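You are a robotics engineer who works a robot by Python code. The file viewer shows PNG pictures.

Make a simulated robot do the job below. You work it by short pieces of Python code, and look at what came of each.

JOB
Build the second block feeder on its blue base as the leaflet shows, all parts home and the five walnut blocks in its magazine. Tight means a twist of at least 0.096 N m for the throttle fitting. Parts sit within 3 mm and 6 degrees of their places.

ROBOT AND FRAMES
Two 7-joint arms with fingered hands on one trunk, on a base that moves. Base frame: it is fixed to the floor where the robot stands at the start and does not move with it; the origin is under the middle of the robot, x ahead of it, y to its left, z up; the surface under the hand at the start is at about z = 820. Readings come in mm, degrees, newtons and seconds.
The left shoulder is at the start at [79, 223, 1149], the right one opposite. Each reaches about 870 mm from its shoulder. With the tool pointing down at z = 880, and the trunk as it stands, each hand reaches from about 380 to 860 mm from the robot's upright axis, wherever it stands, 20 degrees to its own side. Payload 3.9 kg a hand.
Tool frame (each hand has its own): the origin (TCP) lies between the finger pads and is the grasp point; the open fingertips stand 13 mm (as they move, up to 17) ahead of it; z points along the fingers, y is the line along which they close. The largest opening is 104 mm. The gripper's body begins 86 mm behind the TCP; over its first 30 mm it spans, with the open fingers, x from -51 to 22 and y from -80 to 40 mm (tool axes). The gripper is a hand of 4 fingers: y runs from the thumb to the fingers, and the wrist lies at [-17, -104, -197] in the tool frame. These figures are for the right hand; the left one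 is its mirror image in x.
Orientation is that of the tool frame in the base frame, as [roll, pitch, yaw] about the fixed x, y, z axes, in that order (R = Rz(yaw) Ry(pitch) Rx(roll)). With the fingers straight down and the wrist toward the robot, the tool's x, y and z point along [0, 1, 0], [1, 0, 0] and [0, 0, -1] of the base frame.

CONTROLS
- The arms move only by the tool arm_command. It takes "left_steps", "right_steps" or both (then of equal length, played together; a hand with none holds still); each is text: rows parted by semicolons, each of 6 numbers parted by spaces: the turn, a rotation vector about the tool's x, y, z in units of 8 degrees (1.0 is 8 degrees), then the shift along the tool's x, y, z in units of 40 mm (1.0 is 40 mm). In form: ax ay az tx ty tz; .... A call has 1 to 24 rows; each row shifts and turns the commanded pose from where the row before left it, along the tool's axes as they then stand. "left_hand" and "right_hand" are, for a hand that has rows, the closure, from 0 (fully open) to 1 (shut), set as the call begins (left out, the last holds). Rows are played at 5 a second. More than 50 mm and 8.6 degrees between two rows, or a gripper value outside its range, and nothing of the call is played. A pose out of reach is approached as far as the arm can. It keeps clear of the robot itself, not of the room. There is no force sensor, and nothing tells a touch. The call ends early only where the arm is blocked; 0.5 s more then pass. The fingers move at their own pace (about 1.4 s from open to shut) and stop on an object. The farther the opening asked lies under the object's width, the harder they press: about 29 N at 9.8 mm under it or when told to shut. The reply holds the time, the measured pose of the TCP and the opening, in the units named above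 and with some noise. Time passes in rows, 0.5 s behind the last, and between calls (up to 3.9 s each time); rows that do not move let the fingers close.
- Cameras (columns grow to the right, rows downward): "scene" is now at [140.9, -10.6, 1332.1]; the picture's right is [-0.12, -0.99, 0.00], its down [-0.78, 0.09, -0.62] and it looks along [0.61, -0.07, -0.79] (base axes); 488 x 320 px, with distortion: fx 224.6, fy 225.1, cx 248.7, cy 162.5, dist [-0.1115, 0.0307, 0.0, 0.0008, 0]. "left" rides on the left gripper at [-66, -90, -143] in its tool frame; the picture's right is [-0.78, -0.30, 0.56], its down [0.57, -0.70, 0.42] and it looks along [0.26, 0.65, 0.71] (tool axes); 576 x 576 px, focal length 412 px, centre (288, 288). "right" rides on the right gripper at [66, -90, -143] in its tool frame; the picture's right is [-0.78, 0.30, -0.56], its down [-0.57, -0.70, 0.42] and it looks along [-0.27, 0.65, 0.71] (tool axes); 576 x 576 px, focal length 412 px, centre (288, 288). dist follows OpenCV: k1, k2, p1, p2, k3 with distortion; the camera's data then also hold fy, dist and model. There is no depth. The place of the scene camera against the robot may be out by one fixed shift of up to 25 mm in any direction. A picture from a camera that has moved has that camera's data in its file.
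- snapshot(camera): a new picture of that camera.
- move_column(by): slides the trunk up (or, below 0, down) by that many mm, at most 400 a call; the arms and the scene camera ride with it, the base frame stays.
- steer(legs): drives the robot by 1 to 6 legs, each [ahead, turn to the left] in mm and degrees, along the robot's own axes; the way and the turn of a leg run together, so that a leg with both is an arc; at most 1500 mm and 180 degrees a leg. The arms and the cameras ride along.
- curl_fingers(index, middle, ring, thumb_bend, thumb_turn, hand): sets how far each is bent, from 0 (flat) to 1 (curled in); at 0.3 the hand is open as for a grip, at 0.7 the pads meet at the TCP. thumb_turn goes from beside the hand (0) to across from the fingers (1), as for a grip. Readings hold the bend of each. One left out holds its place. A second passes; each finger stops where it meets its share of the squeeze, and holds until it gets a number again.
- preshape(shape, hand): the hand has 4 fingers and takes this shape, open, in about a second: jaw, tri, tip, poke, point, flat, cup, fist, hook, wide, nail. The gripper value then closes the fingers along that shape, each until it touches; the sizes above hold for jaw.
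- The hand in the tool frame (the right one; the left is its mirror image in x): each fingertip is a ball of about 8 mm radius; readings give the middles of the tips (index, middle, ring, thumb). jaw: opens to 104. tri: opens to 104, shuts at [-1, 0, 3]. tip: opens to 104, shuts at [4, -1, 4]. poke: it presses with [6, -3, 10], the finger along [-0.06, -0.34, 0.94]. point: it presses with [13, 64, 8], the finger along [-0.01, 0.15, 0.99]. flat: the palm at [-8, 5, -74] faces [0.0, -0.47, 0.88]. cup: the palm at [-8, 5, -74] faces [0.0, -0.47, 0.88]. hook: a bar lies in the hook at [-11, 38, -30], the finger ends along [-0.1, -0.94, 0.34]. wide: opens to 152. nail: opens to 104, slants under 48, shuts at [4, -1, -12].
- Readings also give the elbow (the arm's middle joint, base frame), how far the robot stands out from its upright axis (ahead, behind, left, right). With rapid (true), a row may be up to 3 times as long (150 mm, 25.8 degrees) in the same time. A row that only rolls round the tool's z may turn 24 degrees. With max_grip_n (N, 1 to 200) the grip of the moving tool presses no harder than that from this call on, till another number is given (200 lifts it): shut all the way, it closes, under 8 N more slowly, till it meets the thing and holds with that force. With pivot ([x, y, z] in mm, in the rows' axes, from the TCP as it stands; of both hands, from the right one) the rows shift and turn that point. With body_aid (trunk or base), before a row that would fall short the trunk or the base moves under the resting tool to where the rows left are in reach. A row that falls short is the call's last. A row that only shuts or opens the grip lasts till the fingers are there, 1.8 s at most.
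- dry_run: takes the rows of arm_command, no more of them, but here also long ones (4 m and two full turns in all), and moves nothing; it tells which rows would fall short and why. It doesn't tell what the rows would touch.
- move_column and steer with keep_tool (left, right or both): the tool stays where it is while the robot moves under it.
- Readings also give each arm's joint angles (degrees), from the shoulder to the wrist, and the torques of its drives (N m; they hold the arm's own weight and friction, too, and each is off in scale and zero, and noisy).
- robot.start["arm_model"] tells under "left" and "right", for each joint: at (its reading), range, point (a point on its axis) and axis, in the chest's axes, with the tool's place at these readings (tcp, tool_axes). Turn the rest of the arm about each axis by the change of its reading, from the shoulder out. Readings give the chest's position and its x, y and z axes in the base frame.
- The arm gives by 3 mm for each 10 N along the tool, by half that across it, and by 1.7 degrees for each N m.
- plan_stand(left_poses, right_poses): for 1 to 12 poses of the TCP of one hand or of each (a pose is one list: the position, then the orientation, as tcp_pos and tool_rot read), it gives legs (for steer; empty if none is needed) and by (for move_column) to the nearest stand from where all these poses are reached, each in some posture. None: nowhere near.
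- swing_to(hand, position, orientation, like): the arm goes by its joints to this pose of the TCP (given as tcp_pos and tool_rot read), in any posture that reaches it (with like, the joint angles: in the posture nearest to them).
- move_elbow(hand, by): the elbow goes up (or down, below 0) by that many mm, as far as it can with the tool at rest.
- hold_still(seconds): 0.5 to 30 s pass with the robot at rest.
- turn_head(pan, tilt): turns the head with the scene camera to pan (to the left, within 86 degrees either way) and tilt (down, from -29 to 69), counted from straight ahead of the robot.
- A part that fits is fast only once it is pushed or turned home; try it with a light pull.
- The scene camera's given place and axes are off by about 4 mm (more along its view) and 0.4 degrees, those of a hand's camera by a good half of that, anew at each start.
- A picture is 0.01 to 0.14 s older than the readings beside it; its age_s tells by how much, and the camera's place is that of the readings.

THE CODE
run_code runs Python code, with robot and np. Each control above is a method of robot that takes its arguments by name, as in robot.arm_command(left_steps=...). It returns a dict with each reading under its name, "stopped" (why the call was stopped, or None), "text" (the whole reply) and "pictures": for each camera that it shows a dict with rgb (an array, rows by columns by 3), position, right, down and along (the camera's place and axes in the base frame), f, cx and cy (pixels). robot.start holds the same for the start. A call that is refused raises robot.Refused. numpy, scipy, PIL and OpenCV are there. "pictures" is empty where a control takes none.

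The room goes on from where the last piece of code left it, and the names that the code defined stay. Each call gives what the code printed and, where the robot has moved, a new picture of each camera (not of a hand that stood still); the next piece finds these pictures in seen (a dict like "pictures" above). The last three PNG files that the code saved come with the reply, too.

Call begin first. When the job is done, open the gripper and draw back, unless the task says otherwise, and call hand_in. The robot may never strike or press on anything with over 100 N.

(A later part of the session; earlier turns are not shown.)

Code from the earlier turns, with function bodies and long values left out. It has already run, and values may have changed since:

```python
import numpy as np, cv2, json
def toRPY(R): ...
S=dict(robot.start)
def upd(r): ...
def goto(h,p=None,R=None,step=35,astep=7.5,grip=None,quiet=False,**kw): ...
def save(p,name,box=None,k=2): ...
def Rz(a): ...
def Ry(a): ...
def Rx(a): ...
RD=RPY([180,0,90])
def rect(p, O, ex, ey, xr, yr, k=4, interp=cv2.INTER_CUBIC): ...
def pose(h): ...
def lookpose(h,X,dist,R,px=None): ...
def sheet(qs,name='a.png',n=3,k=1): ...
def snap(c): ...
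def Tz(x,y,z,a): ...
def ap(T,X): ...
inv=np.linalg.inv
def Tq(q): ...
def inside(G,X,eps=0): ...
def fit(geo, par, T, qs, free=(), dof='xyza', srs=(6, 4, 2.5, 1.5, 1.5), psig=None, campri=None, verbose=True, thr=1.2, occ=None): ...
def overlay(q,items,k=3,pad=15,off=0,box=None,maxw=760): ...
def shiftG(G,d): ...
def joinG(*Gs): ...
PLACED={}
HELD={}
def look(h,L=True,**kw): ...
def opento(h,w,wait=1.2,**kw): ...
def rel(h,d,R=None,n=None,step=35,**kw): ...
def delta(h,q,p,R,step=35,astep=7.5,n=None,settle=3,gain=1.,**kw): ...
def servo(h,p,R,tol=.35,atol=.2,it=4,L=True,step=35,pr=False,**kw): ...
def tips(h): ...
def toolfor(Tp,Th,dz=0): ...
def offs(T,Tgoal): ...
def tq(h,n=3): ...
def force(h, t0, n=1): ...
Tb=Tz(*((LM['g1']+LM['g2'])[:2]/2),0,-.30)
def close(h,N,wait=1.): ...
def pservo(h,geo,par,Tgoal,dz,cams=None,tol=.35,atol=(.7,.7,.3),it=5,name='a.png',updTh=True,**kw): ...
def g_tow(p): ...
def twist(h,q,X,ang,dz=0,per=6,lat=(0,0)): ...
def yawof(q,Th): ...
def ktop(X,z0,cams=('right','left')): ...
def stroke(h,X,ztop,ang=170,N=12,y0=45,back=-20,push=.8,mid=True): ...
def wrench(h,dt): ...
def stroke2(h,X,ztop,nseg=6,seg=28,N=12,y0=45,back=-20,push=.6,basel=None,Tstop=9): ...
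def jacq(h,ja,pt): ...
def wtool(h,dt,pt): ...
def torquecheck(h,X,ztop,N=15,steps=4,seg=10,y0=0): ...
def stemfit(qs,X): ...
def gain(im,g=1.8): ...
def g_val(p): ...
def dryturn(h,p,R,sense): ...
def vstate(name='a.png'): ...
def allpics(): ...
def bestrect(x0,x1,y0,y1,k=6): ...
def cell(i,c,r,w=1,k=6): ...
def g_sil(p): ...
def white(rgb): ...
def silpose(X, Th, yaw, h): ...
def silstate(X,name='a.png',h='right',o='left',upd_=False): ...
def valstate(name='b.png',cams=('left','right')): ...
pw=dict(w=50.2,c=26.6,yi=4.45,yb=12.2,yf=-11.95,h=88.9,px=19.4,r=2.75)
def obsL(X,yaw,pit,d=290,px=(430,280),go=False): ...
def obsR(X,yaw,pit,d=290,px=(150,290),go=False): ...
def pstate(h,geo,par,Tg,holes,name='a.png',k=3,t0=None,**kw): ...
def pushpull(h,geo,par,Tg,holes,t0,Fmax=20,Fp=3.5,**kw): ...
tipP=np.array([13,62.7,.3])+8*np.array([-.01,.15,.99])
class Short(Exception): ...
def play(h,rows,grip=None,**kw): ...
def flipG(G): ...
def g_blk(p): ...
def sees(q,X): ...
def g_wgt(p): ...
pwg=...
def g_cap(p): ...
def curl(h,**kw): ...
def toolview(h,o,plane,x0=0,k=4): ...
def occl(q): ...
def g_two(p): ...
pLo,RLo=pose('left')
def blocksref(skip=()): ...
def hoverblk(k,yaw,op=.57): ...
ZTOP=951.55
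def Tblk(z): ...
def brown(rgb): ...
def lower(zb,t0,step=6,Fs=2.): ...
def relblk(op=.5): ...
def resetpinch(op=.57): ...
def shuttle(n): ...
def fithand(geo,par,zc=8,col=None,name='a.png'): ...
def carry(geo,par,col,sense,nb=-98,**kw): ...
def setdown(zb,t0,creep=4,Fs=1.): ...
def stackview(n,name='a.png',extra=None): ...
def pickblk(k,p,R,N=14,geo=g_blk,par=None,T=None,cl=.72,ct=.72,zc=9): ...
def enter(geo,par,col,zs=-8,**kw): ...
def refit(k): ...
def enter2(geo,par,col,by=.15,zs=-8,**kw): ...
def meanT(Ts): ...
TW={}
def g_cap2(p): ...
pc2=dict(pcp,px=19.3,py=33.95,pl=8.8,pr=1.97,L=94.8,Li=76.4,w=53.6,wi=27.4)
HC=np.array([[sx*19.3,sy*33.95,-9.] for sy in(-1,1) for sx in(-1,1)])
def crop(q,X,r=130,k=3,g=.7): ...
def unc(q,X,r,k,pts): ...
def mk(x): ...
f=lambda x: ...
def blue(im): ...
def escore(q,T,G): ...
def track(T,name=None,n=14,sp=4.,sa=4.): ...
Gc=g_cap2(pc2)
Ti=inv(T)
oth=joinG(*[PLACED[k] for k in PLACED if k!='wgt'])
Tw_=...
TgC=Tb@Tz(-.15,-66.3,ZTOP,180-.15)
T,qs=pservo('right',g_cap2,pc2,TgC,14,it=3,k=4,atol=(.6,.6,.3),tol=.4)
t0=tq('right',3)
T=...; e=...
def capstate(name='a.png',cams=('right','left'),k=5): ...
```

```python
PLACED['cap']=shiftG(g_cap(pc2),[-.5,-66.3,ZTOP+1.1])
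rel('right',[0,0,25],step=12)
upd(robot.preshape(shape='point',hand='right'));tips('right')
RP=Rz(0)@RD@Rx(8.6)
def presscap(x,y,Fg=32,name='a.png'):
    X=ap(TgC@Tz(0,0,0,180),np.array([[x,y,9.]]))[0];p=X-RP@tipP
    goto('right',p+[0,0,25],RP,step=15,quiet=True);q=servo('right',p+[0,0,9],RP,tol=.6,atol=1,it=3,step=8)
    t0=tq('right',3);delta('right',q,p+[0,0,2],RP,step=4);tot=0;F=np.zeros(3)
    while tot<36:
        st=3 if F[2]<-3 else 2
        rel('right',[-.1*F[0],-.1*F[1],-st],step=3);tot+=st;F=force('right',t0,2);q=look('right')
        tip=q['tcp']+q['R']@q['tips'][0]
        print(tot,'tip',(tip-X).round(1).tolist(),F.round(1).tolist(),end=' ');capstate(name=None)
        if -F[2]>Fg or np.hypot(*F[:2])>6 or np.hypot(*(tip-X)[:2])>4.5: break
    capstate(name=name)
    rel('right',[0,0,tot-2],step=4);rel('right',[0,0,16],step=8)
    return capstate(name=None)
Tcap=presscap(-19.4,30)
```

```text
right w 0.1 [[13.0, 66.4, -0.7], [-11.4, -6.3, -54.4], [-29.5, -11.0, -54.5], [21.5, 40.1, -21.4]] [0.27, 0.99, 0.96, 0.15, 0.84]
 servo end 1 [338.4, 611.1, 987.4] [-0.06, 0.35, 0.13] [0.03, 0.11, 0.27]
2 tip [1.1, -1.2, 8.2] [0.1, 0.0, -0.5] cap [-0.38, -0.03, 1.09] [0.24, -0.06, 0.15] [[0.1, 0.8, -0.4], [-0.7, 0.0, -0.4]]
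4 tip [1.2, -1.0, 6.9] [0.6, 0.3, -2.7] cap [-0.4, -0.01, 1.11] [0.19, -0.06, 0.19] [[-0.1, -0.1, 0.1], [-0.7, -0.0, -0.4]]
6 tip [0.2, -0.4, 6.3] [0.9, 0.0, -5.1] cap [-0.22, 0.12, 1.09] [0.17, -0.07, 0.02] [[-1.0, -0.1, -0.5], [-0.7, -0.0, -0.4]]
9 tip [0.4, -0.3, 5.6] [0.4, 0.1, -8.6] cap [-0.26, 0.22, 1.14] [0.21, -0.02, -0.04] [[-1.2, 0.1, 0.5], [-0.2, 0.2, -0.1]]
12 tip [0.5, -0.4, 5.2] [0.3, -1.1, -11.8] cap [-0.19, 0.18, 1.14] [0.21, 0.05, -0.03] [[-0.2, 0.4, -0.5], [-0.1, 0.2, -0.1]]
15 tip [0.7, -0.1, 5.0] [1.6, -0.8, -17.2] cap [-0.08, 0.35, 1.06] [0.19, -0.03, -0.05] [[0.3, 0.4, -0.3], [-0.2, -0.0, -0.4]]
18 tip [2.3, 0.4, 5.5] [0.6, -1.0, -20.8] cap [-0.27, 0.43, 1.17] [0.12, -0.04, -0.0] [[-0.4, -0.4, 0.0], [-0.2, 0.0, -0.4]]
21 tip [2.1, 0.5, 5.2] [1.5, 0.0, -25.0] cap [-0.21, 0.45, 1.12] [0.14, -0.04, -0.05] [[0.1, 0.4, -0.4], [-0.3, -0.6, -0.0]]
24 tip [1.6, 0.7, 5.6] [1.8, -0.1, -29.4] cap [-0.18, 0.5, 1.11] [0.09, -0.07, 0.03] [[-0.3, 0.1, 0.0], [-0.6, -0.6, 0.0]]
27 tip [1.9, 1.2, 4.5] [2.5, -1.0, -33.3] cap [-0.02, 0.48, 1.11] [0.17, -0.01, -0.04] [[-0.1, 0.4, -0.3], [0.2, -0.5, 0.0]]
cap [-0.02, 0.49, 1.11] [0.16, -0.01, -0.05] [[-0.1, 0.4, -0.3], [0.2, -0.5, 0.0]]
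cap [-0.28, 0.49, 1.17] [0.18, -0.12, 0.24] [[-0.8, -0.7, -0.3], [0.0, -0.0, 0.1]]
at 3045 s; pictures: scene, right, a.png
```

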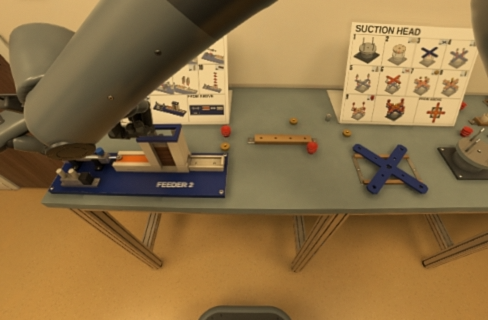

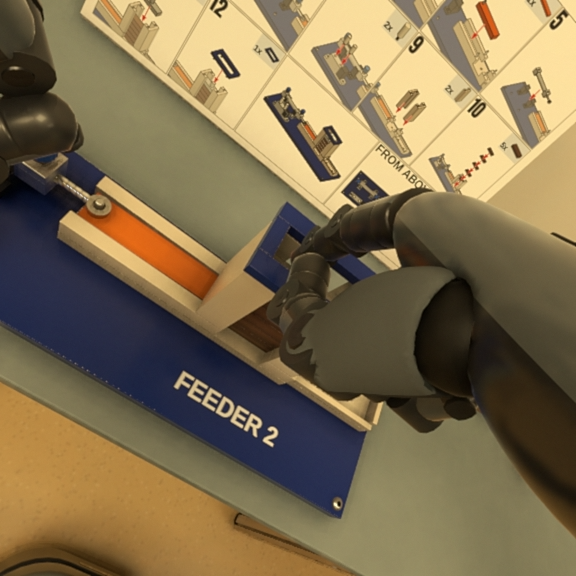

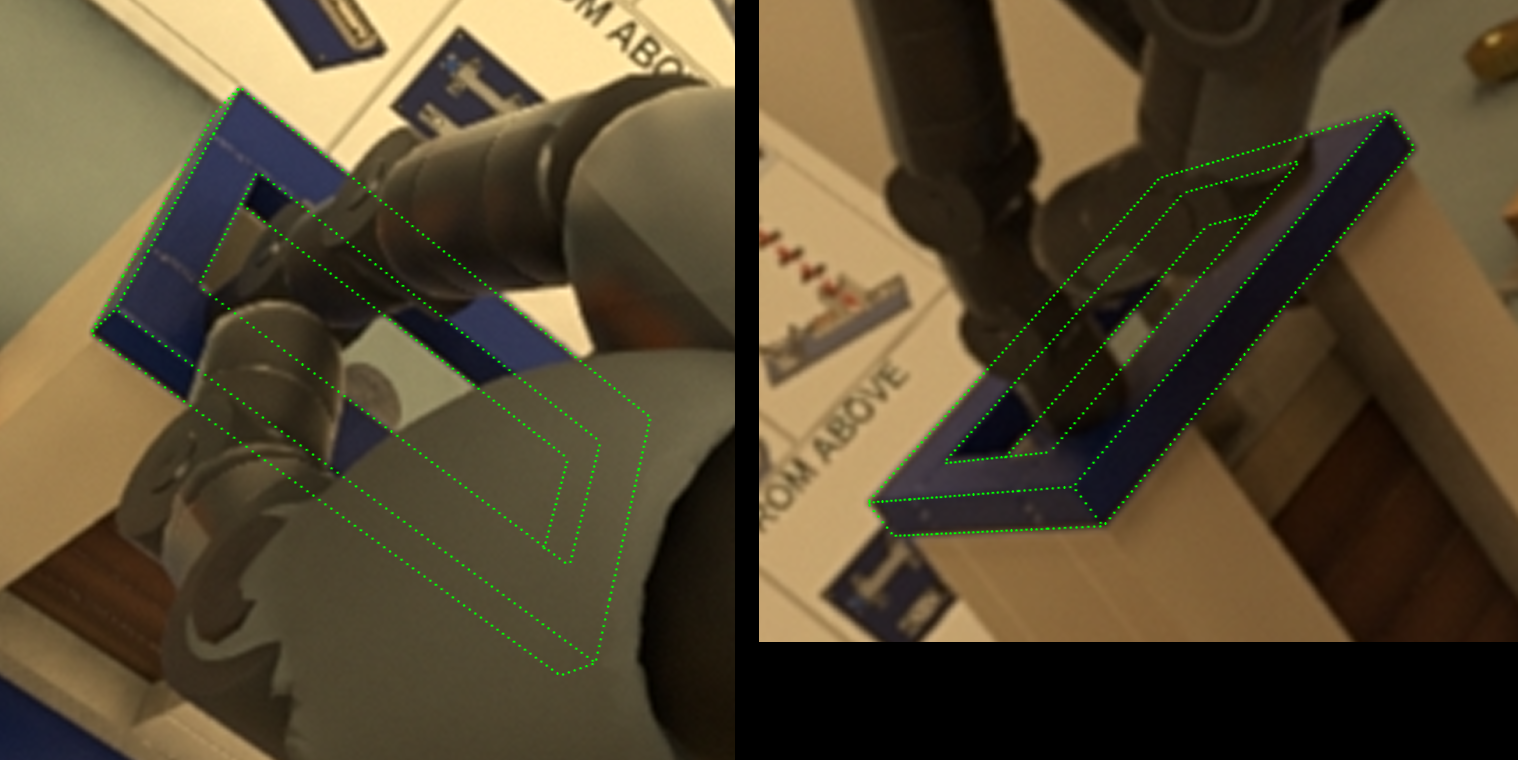

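```python
goto('right',[330,560,1020],step=15,quiet=True)
upd(robot.preshape(shape='fist',hand='right'))
goto('right',[330,480,1020],RD,step=25,quiet=True)
shuttle(-230)
Xg=ap(Tblk(ZTOP),np.array([[-26,0,0.]]))[0]
for yaw in (0,20): obsR(Xg,yaw,-43,d=225,px=(200,170))
```

```text
base [-234.4  398.8    0.1]
0 -43 [330. 513. 906.] az 3 el -1 [204. 462. 877.] [ 354.  542. 1029.] every row is in reach

20 -43 [361. 496. 906.] az 23 el -1 [233. 405. 877.] [ 401.  532. 1029.] every row is in reach
at 3052 s; pictures: scene, right, left
```

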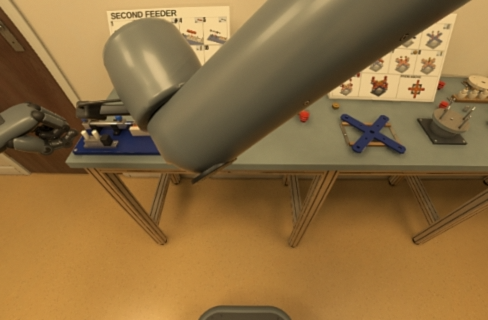

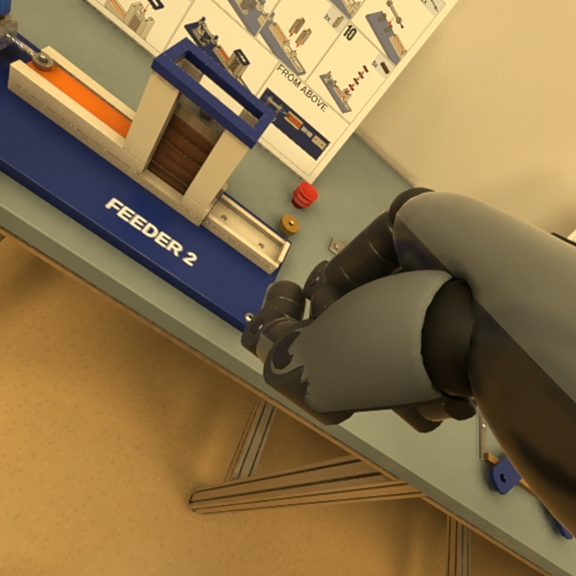

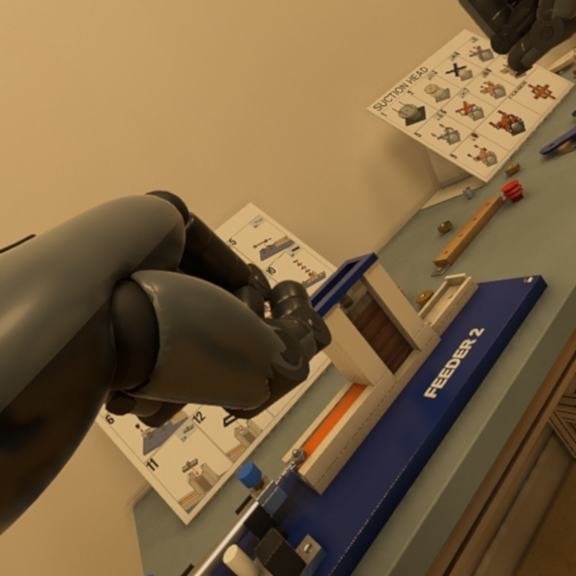

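```python
R=Rz(0)@Ry(-43)@RD;p=lookpose('right',Xg,225,R,(200,170))
goto('right',[260,500,980],R,step=20,quiet=True);goto('right',p,R,step=15)
q=look('right');print(q['position'],q['d'])
Tm0=Tblk(ZTOP)
im=rect(q,ap(Tm0,np.array([[-25.5,0,0.]]))[0],-Tm0[:3,1],[0,0,1],(-60,60),(-40,20),k=10)
save((255*(im/255.)**.7).astype(np.uint8),'a.png',k=1)
im=rect(q,ap(Tm0,np.array([[-25.5,0,0.]]))[0],-Tm0[:3,1],[0,0,1],(-75,75),(-125,20),k=6)
save((255*(im/255.)**.7).astype(np.uint8),'b.png',k=1)
```

```text
right at [328.6 515.  905. ] err [-1.   1.5 -0.5] ang 0.3 w 0.0
[166.5 581.3 947.5] [-1.6  0.1 -1.1]
at 3055 s; pictures: scene, right, a.png, b.png
```

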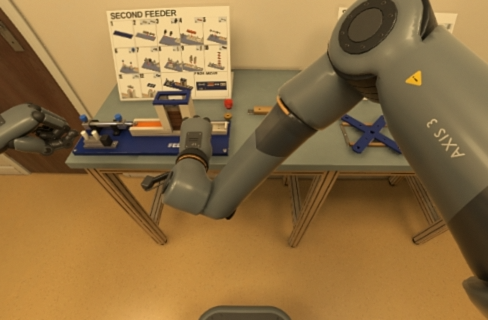

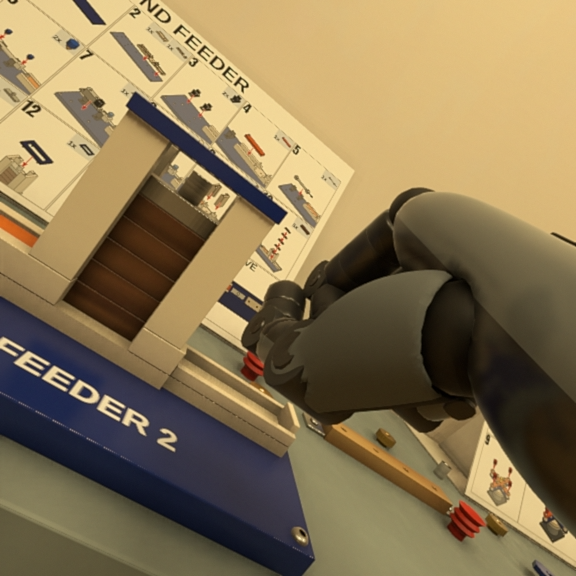

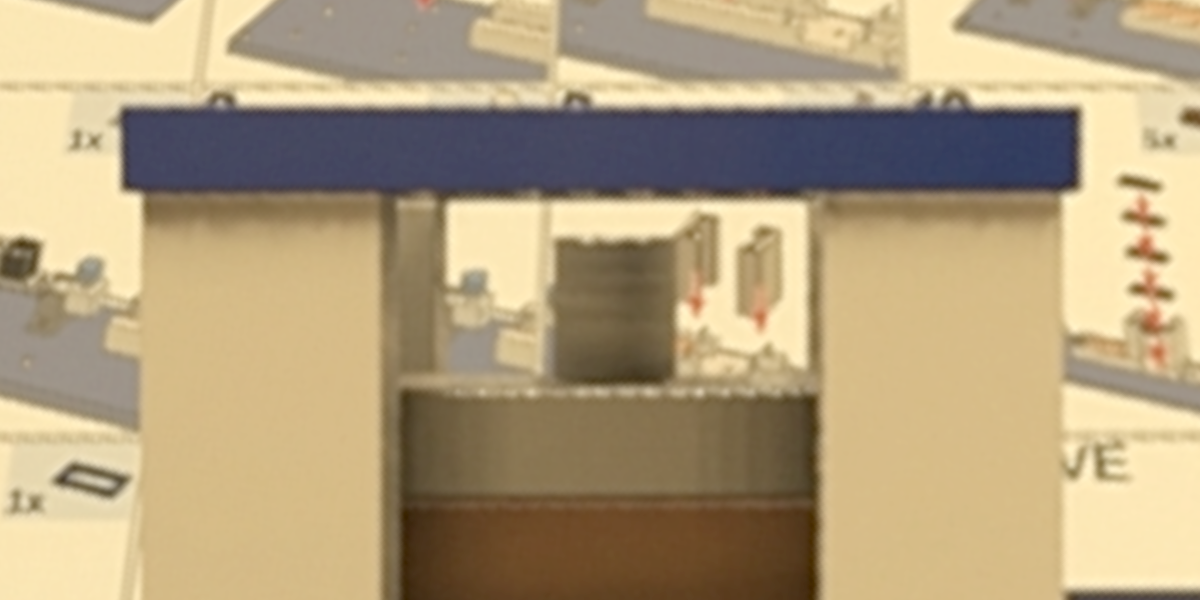

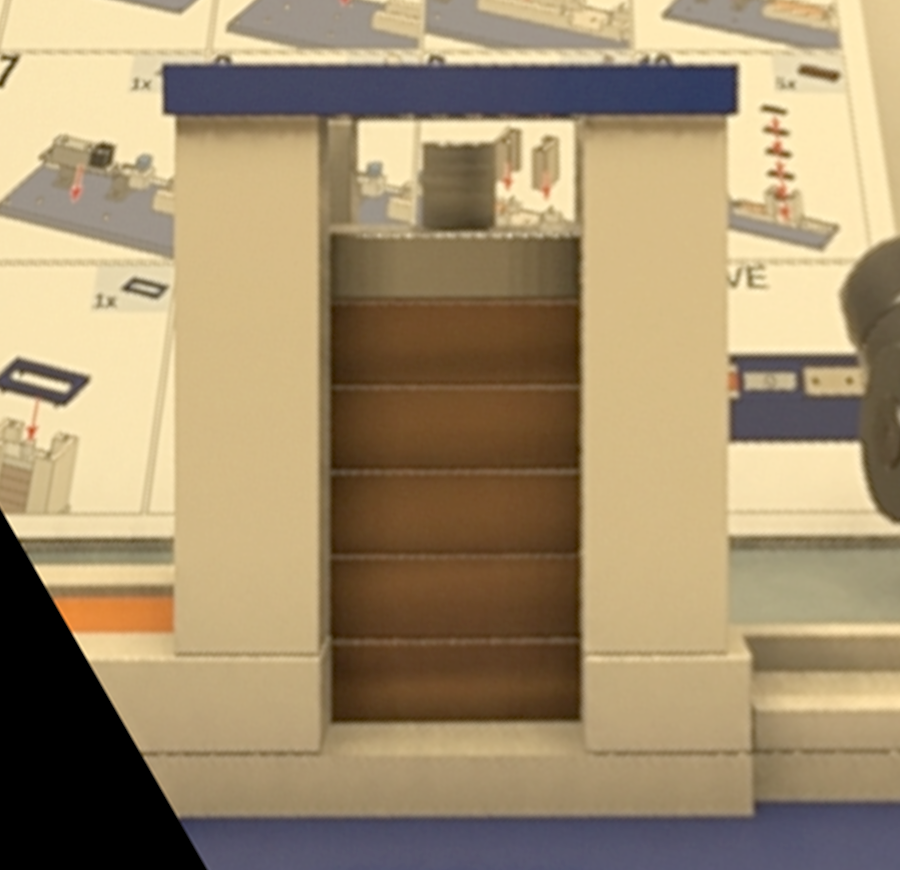

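```python
def jointview(name='a.png',n=3):
    acc=0
    for i in range(n):
        q=look('right');acc=acc+rect(q,ap(Tm0,np.array([[-25.5,0,0.]]))[0],-Tm0[:3,1],[0,0,1],(-55,55),(-12,13),k=14).astype(float)
    im=acc/n;print(q['position']);return (255*(im/255.)**.8).astype(np.uint8)
q=look('right');rel('right',[25,0,952.2-q['position'][2]],step=6)
q=look('right');rel('right',[0,0,952.1-q['position'][2]],step=2)
i1=jointview()
rel('right',[0,0,4],step=2);i2=jointview()
rel('right',[0,0,-14],step=4);i3=jointview()
save(np.vstack([i1,i2,i3]),'a.png',k=1)
```

```text
[191.4 583.1 952.4]
[190.8 582.2 956.3]
[191.1 582.3 941.9]
at 3060 s; pictures: scene, right, a.png
```

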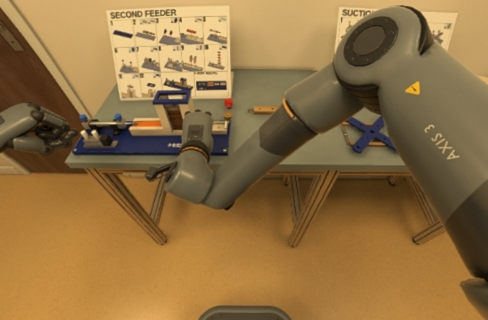

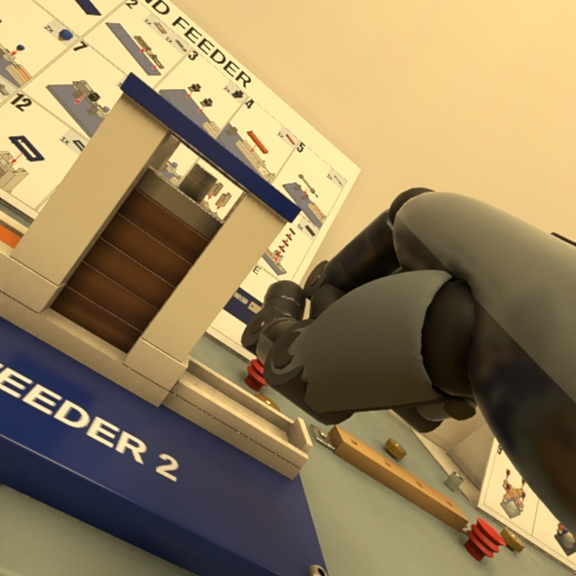

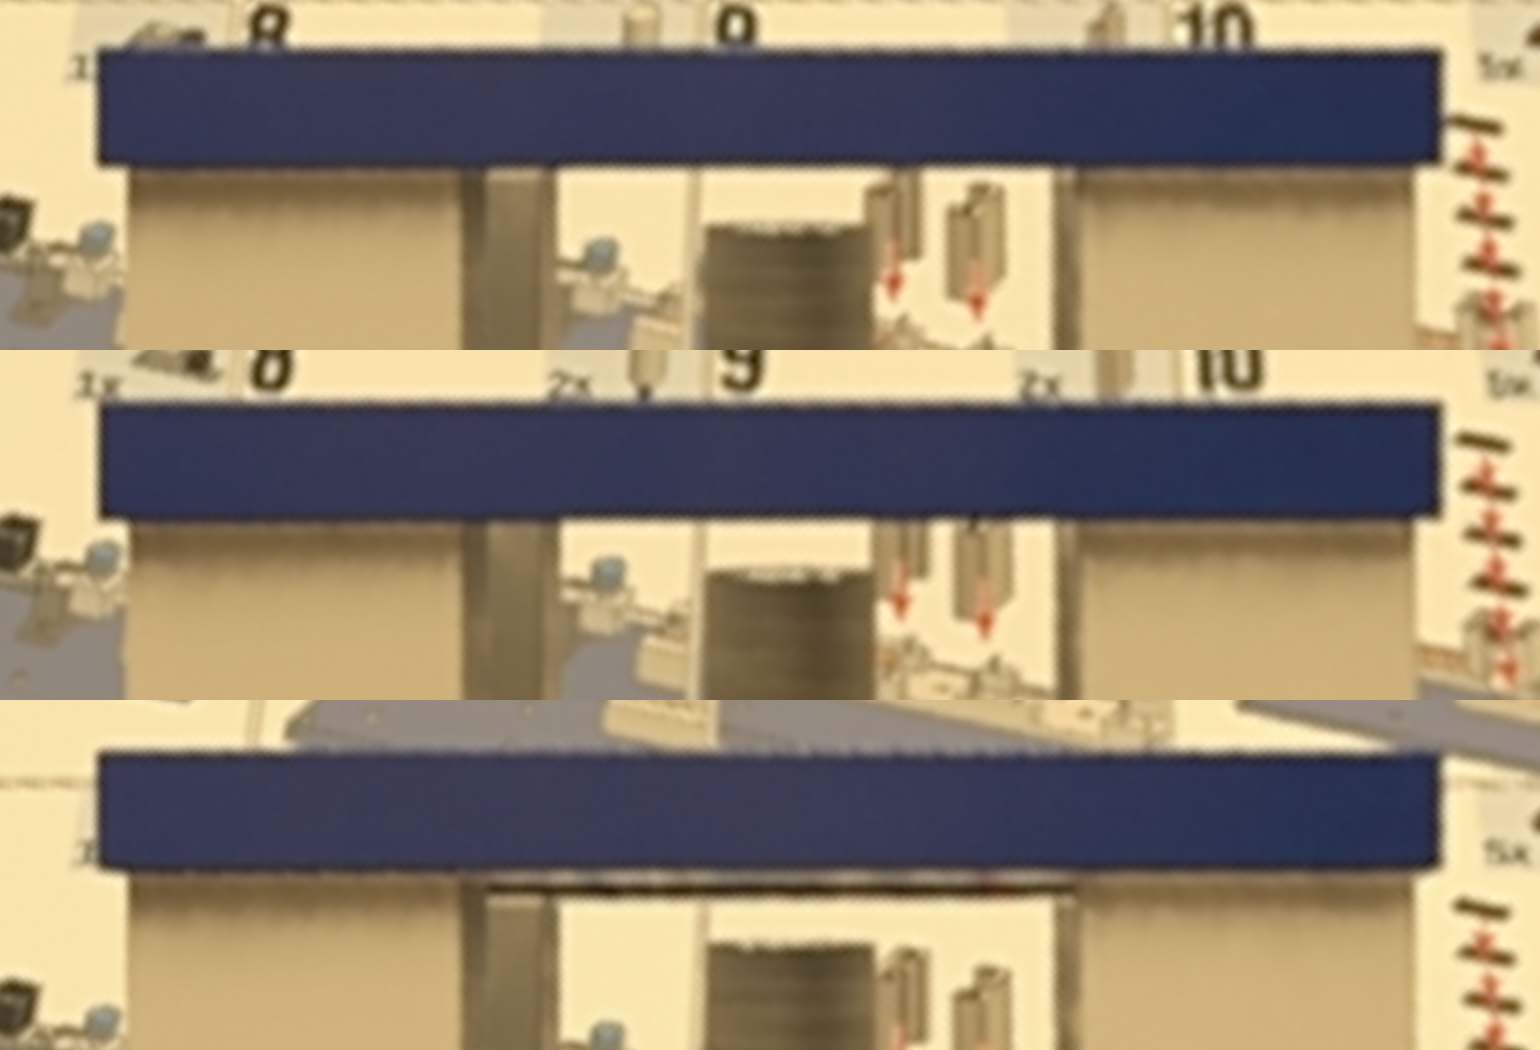

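```python
goto('right',[270,500,960],step=20,quiet=True);goto('right',[200,490,1030],RD,step=20,quiet=True)
shuttle(-98)
print(pose('left')[0],pose('right')[0])
upd(robot.preshape(shape='point',hand='right'))
goto('right',[350,550,1020],RP,step=20,quiet=True)
Tcap=capstate(name=None)
Tcap=presscap(19.6,-31,Fg=30)
```

```text
base [-98.6 398.2  -0.2]
[ 354.   743.9 1006.7] [ 336.6  492.4 1028.8]
cap [-0.35, 0.43, 1.21] [0.07, -0.11, 0.57] [[0.1, 0.5, -0.3], [0.1, -0.3, -0.3]]
 servo end 1 [376.6, 549.8, 987.2] [-0.39, 0.33, -0.02] [0.07, 0.24, -0.0]
2 tip [0.1, -0.5, 8.2] [0.1, 0.6, -0.8] cap [-0.32, 0.41, 1.2] [0.07, 0.01, 0.47] [[-0.4, 0.6, 0.2], [-0.1, -0.5, -0.1]]
4 tip [0.3, -0.3, 7.5] [0.3, 0.7, -2.6] cap [-0.3, 0.43, 1.2] [0.08, -0.02, 0.52] [[0.1, 0.2, -0.8], [-0.1, -0.5, -0.1]]
6 tip [0.4, -0.2, 6.7] [0.2, 0.6, -5.4] cap [0.15, 0.41, 1.2] [0.04, -0.52, 0.8] [[0.3, 0.6, -1.0], [-0.1, -0.3, -0.1]]
9 tip [1.6, -0.6, 7.0] [-0.0, 0.4, -8.4] cap [0.38, 0.43, 1.29] [-0.01, -0.76, 0.87] [[0.1, -0.0, -0.9], [-0.3, 0.0, -0.3]]
12 tip [2.3, -0.5, 7.0] [-0.4, 0.3, -13.4] cap [-0.8, 0.49, 2.43] [0.37, 0.85, 0.55] [[-0.7, 1.0, 0.0], [-0.7, -0.3, -0.5]]
15 tip [2.1, -1.2, 6.4] [-1.4, -0.1, -18.5] cap [0.9, 0.59, 1.78] [0.02, -1.78, 0.95] [[0.1, 0.4, -0.5], [-0.8, -0.5, -0.6]]
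18 tip [2.3, -0.7, 7.8] [-1.7, 0.0, -22.1] cap [-0.49, 0.75, 2.09] [0.15, 2.86, 0.39] [[-0.1, -0.1, 0.1], [0.1, 0.2, -0.7]]
21 tip [4.2, -0.6, 7.2] [-1.1, -0.6, -27.1] cap [0.34, 0.66, 1.95] [-0.24, 3.14, 0.83] [[-0.0, 0.2, 0.2], [0.5, 0.7, -0.6]]
24 tip [4.6, -0.8, 6.1] [-2.8, -0.4, -31.7] cap [-0.5, 0.56, 3.23] [0.49, -0.05, 0.77] [[-1.0, 0.3, -0.4], [0.2, -0.6, 0.4]]
cap [-0.46, 0.56, 3.22] [0.4, 0.05, 0.81] [[-1.0, 0.3, -0.4], [0.2, -0.6, 0.4]]
cap [-0.57, 0.68, 1.27] [0.14, -0.0, 0.83] [[0.2, 0.0, 0.4], [-0.3, -0.4, 0.6]]
at 3085 s; pictures: scene, right, left, a.png
```

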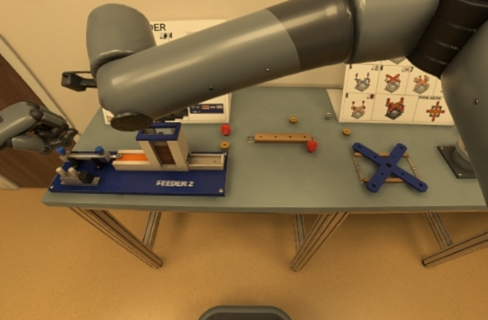

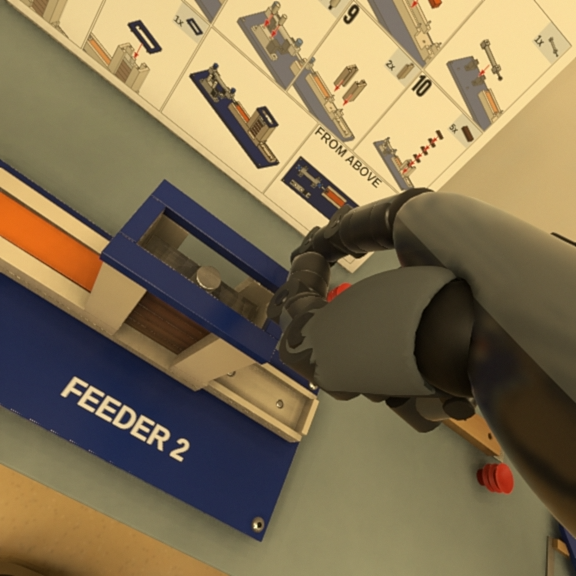

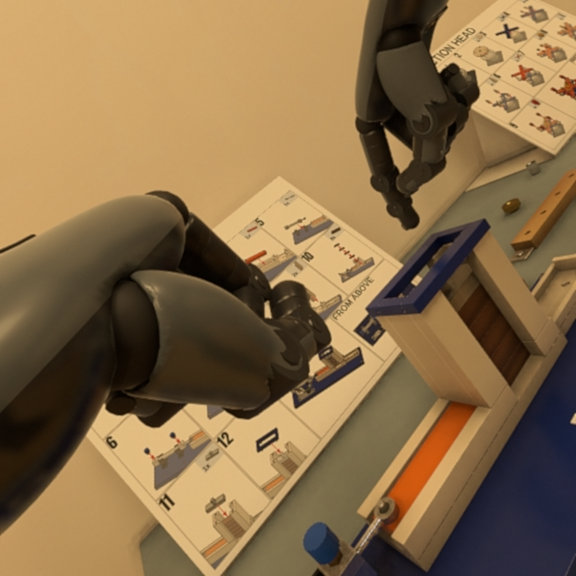

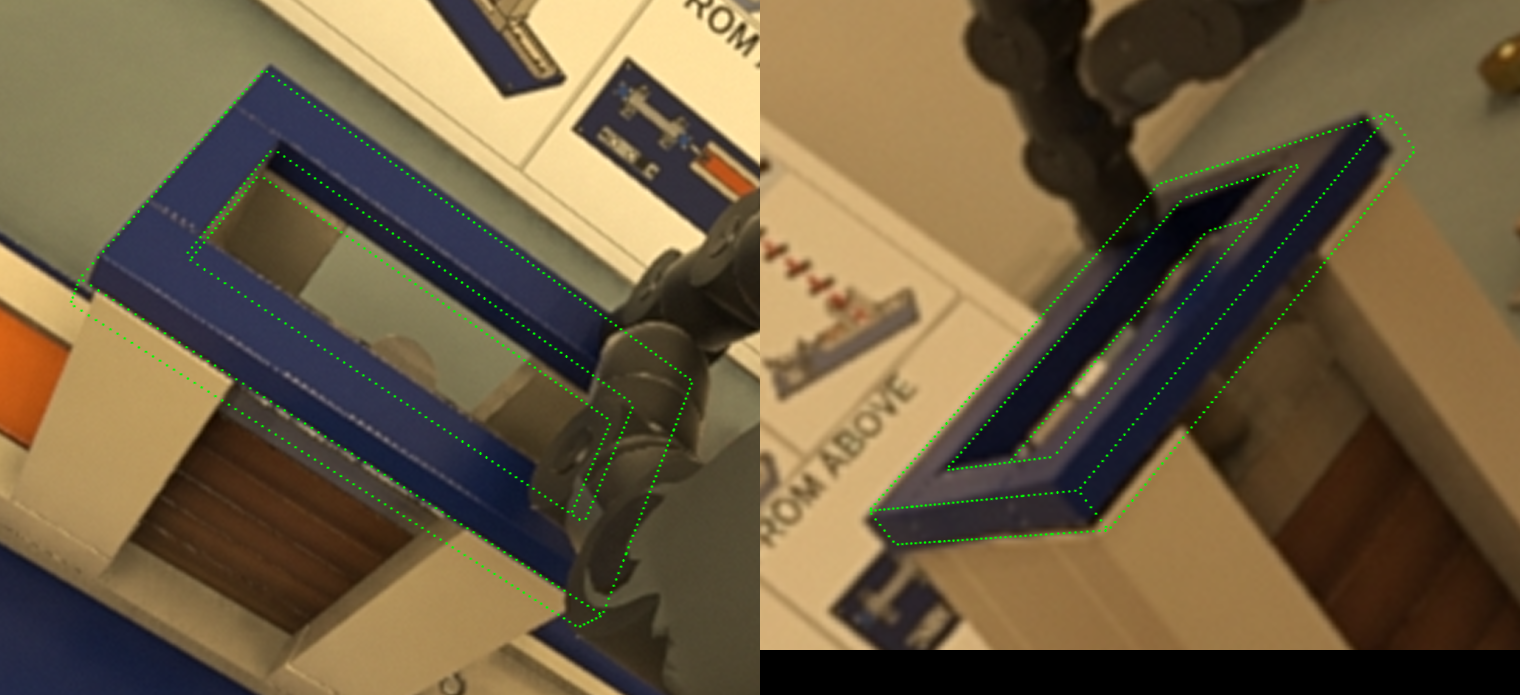

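```python
rel('right',[0,0,30],step=12)
upd(robot.preshape(shape='tri',hand='right'));opento('right',74,wait=.5)
Tcap=capstate(name=None)
Th0=np.array([[0,-1,0,0],[-1,0,0,-1.],[0,0,-1,7.4],[0,0,0,1.]])
p,R=toolfor(Tcap,Th0);goto('right',p+[0,0,45],R,step=15,quiet=True)
q=servo('right',p+[0,0,20],R,tol=.5,atol=.5,it=3,step=8)
q=servo('right',p,R,tol=.5,atol=.5,it=3,step=5)
def towstate(qs,Tc_,name=None):
    Gc=g_cap(pc2);Ti=inv(Tc_)
    for nm,(x,y,yaw) in dict(A=(.05,-32.37,0),B=(-.1,-100.2,180)).items():
        T0=Tb@Tz(x,y,ZTOP-pw['h'],yaw);oth=joinG(*[PLACED[k] for k in PLACED if k not in('tow'+nm,'cap')])
        Tt,_=fit(g_tow,pw,T0,qs,dof='xyzrpa',psig=[1,1,2,2,2,1],campri=.15,verbose=False,occ=lambda X:inside(oth,ap(inv(Tb),X),.3)|inside(Gc,ap(Ti,X),-1.5))
        TW[nm]=Tt;print('  ',nm,(Tt[:3,3]-T0[:3,3]).round(1).tolist(),offs(Tt,T0)[1].round(1).tolist(),end='')
    print()
    if name: sheet([overlay(q,[(g_tow(pw),TW['A']),(g_tow(pw),TW['B']),(Gc,Tc_)],k=3,maxw=700) for q in qs],name,n=len(qs))
Tcap=capstate(name=None);towstate([look('right'),look('left')],Tcap,'a.png')
```

```text
cap [-0.67, 0.64, 1.36] [0.14, -0.07, 0.82] [[-0.3, 0.3, 0.4], [-0.2, -0.4, 0.5]]
 servo end 1 [420.1, 594.5, 980.2] [0.17, 0.32, -0.07] [-0.18, -0.18, -0.16]
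 servo end 1 [419.5, 594.0, 959.7] [-0.41, -0.17, -0.59] [0.3, -0.14, -0.15]
cap [-0.39, 0.94, 1.19] [0.11, 0.08, 0.64] [[0.3, 0.8, -0.3], [-0.2, -0.5, 0.6]]
   A [-0.4, 0.1, -0.1] [-0.1, -0.3, 0.0]   B [-0.2, -0.0, 0.2] [0.4, 0.1, -0.3]
at 3093 s; pictures: scene, right, a.png
```

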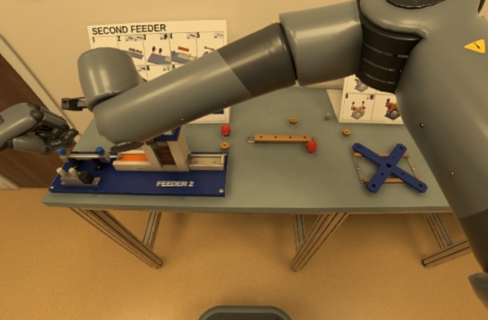

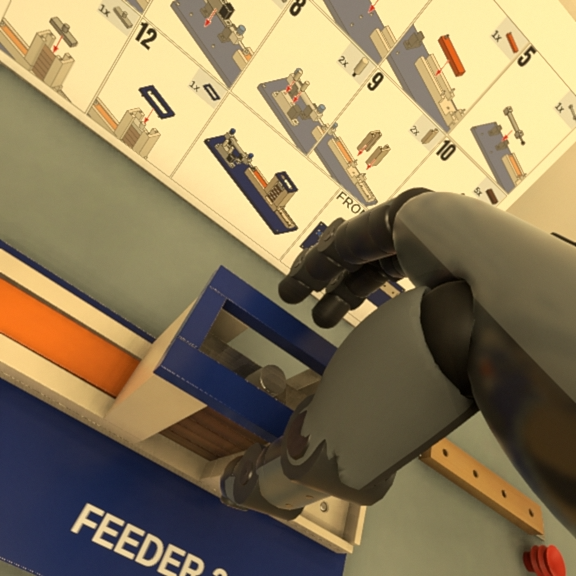

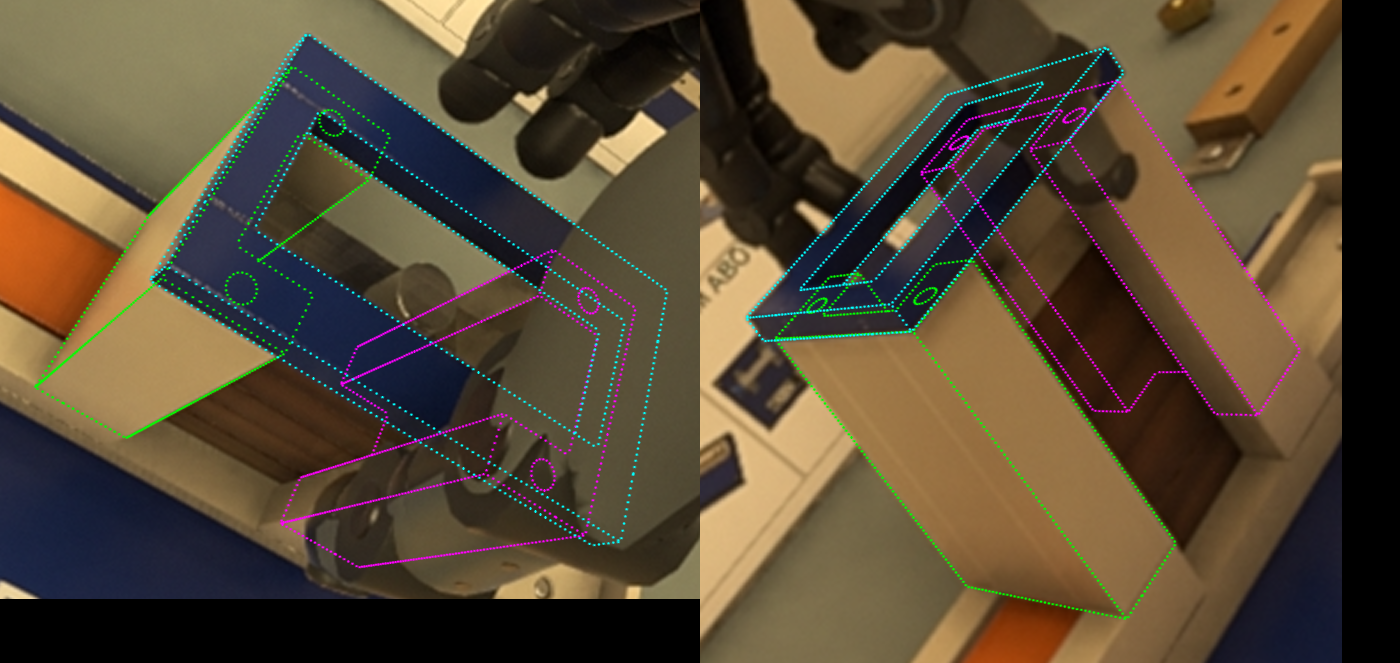

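```python
opento('right',60,wait=.6);t0=tq('right',3)
close('right',14,wait=1.2)
PC=PLACED.pop('cap')
HELD['right']=(g_cap2(pc2),inv(Tq(look('right')))@Tcap)
T,e,a,F=pstate('right',g_cap2,pc2,TgC,HC,k=4,t0=t0)
for i in range(5):
    rel('right',[-.15*F[0],-.15*F[1],1.3],step=2);T,e,a,F=pstate('right',g_cap2,pc2,TgC,HC,k=4,t0=t0)
    towstate([look('right'),look('left')],T,'b.png')
    if F[2]>4 or e[2]>3.6: break
```

```text
right w 48.1 [[9.5, 32.1, 4.4], [-11.6, 32.3, 3.9], [-30.3, -4.6, -64.2], [-0.4, -34.3, 3.0]] [0.52, 0.52, 1.0, 0.52, 1.0]
e [0.0, 0.7, 1.4] a [0.4, -0.3, 0.6] holes [[-0.4, 0.9, 1.1], [-0.4, 0.5, 1.3], [0.4, 0.9, 1.6], [0.4, 0.5, 1.7]] F [0.1, -0.0, 0.3] inh 6.5
e [0.1, 1.0, 3.1] a [0.9, -0.2, 0.6] holes [[-0.2, 1.0, 2.4], [-0.2, 0.6, 2.6], [0.4, 1.0, 3.6], [0.4, 0.6, 3.7]] F [-0.1, -0.3, 0.9] inh 6.6
   A [-0.2, 0.0, 0.0] [-0.2, -0.3, -0.0]   B [-0.4, 0.5, 0.4] [-0.4, -0.7, -0.5]
e [0.2, 0.3, 4.7] a [1.4, 0.0, -0.7] holes [[0.6, -0.1, 4.0], [0.6, 0.3, 3.9], [-0.3, -0.1, 5.6], [-0.2, 0.4, 5.5]] F [-0.2, -0.2, 0.7] inh 6.7
   A [-0.2, 0.1, -0.0] [0.5, 0.9, 0.4]   B [-0.2, 0.3, 0.2] [-0.6, -0.7, -0.5]
at 3101 s; pictures: scene, right, a.png, b.png
```

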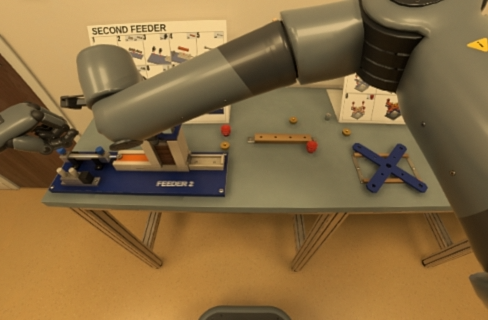

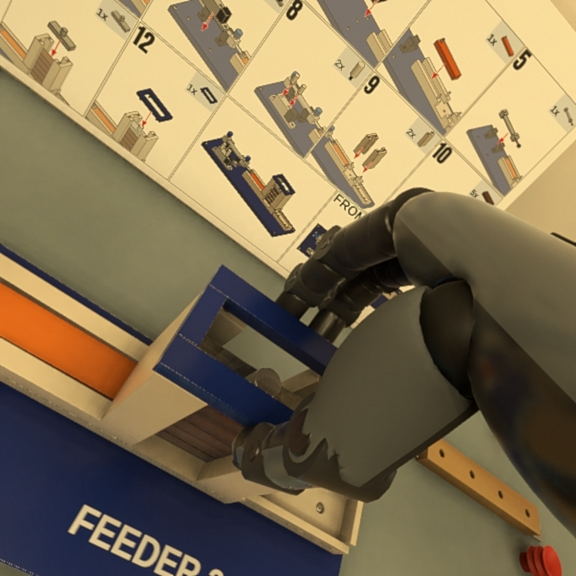

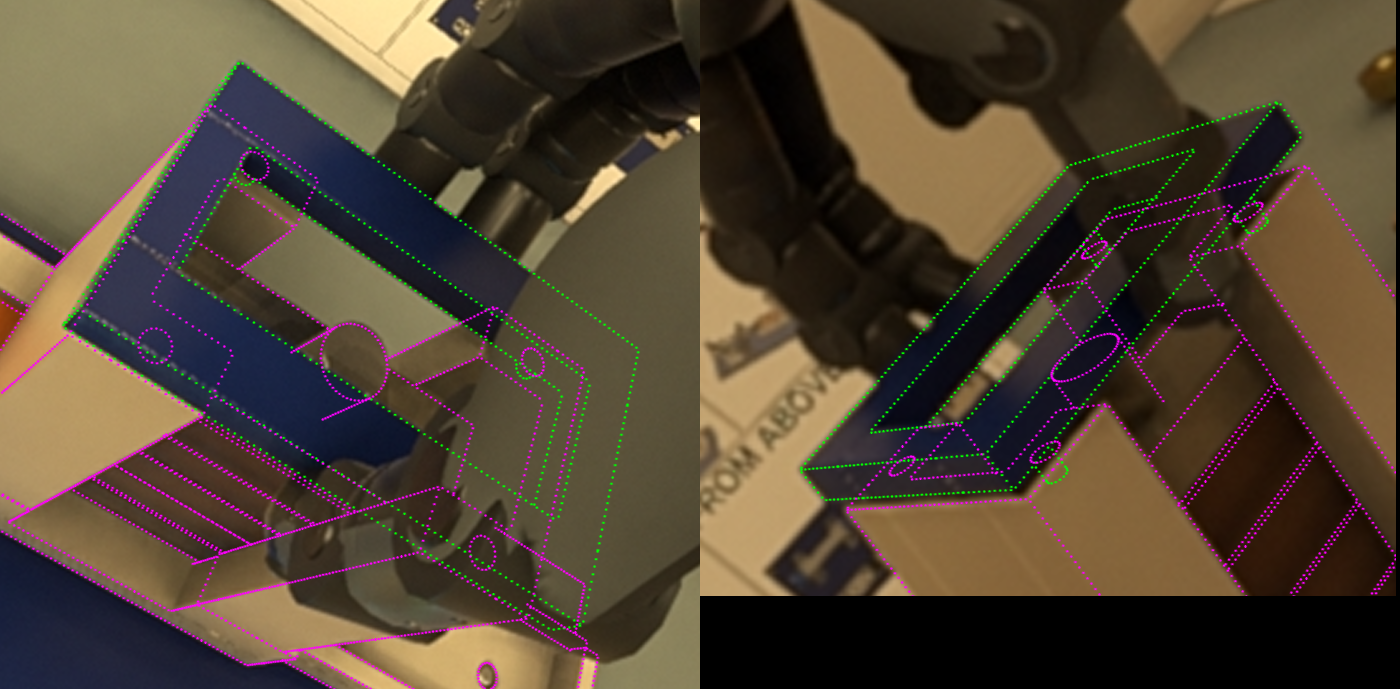

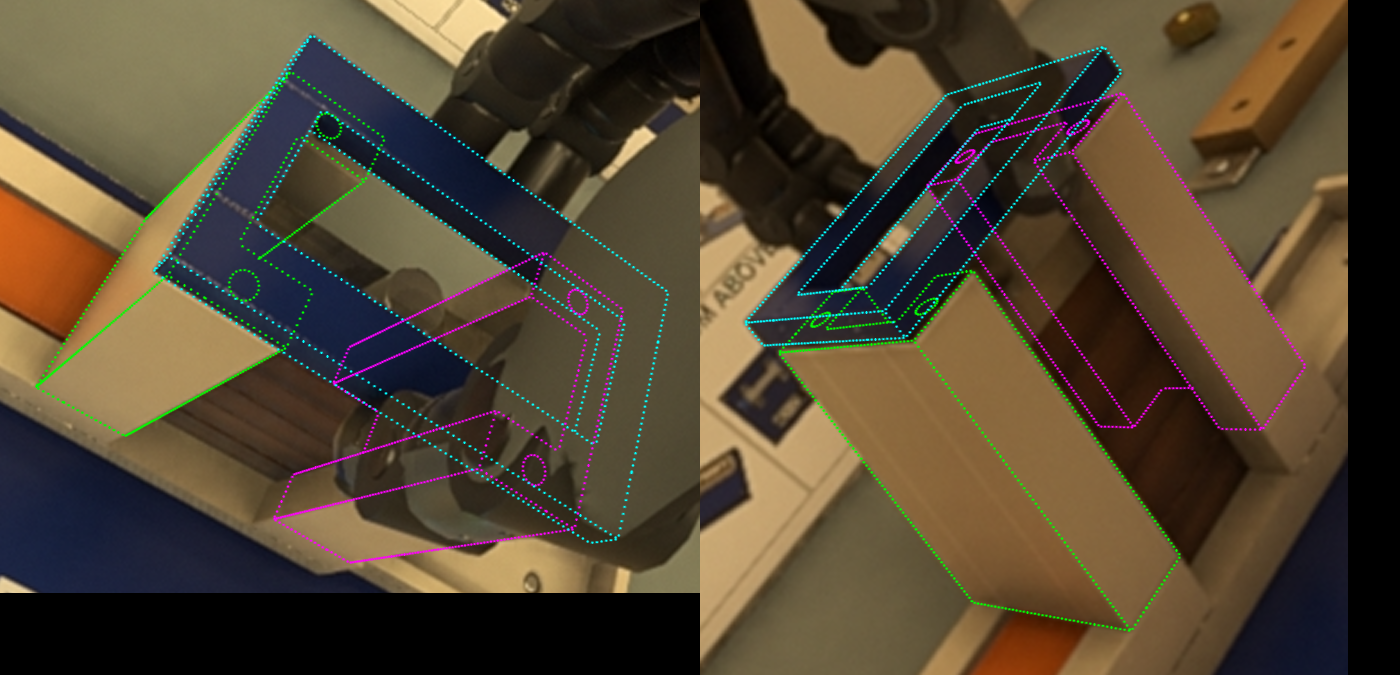

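```python
XA=ap(Tblk(ZTOP),np.array([[-25,30,0.]]))[0]
for yaw in (-10,-25,-40):
    for d in (260,300): obsL(XA,yaw,-43,d=d,px=(376,170))
print(PLACED['valve']['box'],PLACED['si1'],PLACED['si2'],PLACED['th1'],PLACED['th2']);print(S['left_joint angles'],S['right_elbow'] if 'right_elbow' in S else list(S.keys()))
```

```text
-10 -43 [318. 725. 905.] az -14 el -1 [188. 692. 877.] [ 350.  797. 1028.] left hand would fall s
-10 -43 [279. 734. 905.] az -14 el -1 [150. 701. 877.] [ 311.  806. 1028.] left hand would fall s
-25 -43 [346. 741. 905.] az -29 el -1 [220. 705. 877.] [ 389.  841. 1028.] every row is in reach

-25 -43 [311. 760. 905.] az -29 el -1 [185. 724. 877.] [ 354.  860. 1028.] every row is in reach

-40 -43 [378. 750. 905.] az -44 el -1 [263. 712. 877.] [ 429.  870. 1028.] every row is in reach

-40 -43 [349. 777. 905.] az -44 el -1 [234. 740. 877.] [ 400.  897. 1028.] every row is in reach

[(np.float64(-78.13709184861487), np.float64(-55.762908151385126), np.float64(120.64676059130471), np.float64(226.9532394086953), np.float64(835.5), np.float64(843.3690272855937)), (np.float64(-78.13709184861487), np.float64(-55.762908151385126), np.float64(157.37636264327395), np.float64(211.86402395159018), np.float64(842.3690272855937), np.float64(867.6)), (np.float64(-77.46379530502988), np.float64(-56.43620469497013), np.float64(136.04749375940003), np.float64(157.38636264327394), np.float64(842.3690272855937), np.float64(872.4332224471548))] {'box': [], 'cyl': [(2, np.float64(-66.94999999999999), np.float64(201.7500000000001), np.float64(867.6), np.float64(893.6), 6.47)], 'circ': []} {'box': [], 'cyl': [(2, np.float64(-66.94999999999993), np.float64(167.80000000000018), np.float64(867.6), np.float64(893.6), 6.47)], 'circ': []} {'box': [], 'cyl': [(2, np.float64(-0.048071026716570486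), np.float64(236.6814337397567), np.float64(882.01082285436), np.float64(896.01082285436), 9.25)], 'circ': []} {'box': [], 'cyl': [(2, np.float64(-0.06883259641955419), np.float64(120.68219745931367), np.float64(881.9136170678618), np.float64(895.9136170678618), 9.25)], 'circ': []}
[37.3, 135.1, -78.0, 135.5, 52.1, 38.1, 33.8] [336.8, 123.6, 1236.3]
at 3101 s; pictures: scene
```

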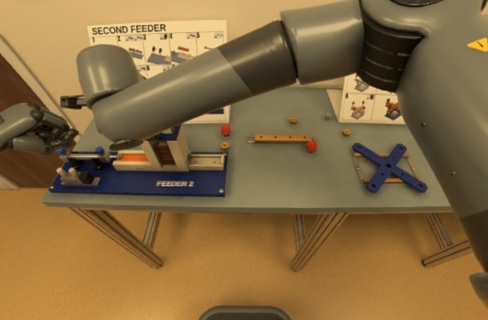

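```python
RL2=Rz(-25)@Ry(-43)@RD;pL2=lookpose('left',XA,310,RL2,(376,170));print(pL2)
goto('left',[pL2[0],pL2[1],1000],RL2,step=20,quiet=True);goto('left',pL2+[0,0,4],RL2,step=15)
q=look('left');rel('left',[0,0,952.2-q['position'][2]],step=3)
def ljoint(n=4):
    acc=0
    for i in range(n):
        q=look('left');acc=acc+rect(q,ap(Tm0,np.array([[-25.1,0,0.]]))[0],-Tm0[:3,1],[0,0,1],(-80,55),(-12,18),k=11).astype(float)
    print(q['position'],q['d']);return acc/n,q
J1,q=ljoint();save((255*(J1/255.)**.8).astype(np.uint8),'a.png',k=1)
```

```text
[302.4 765.1 904.5]
!! left hand out of reach, approached as far as the arm can: row 3 (row 3: joint 2, 4 at its end (1 is at the shoulder); short by 5.0 mm and 1.0 degrees)
Traceback (most recent call last):
  File "code283", line 2, in <module>
    goto('left',[pL2[0],pL2[1],1000],RL2,step=20,quiet=True);goto('left',pL2+[0,0,4],RL2,step=15)
    ~~~~^^^^^^^^^^^^^^^^^^^^^^^^^^^^^^^^^^^^^^^^^^^^^^^^^^^^
  File "code3", line 29, in goto
    r=play(h,mkrows(p0,R0,p,R,step,astep),grip,**kw)
  File "code198", line 12, in play
    if STRICT[0]: raise Short(h)
                  ^^^^^^^^^^^^^^
Short: left
at 3103 s; pictures: scene, left
```

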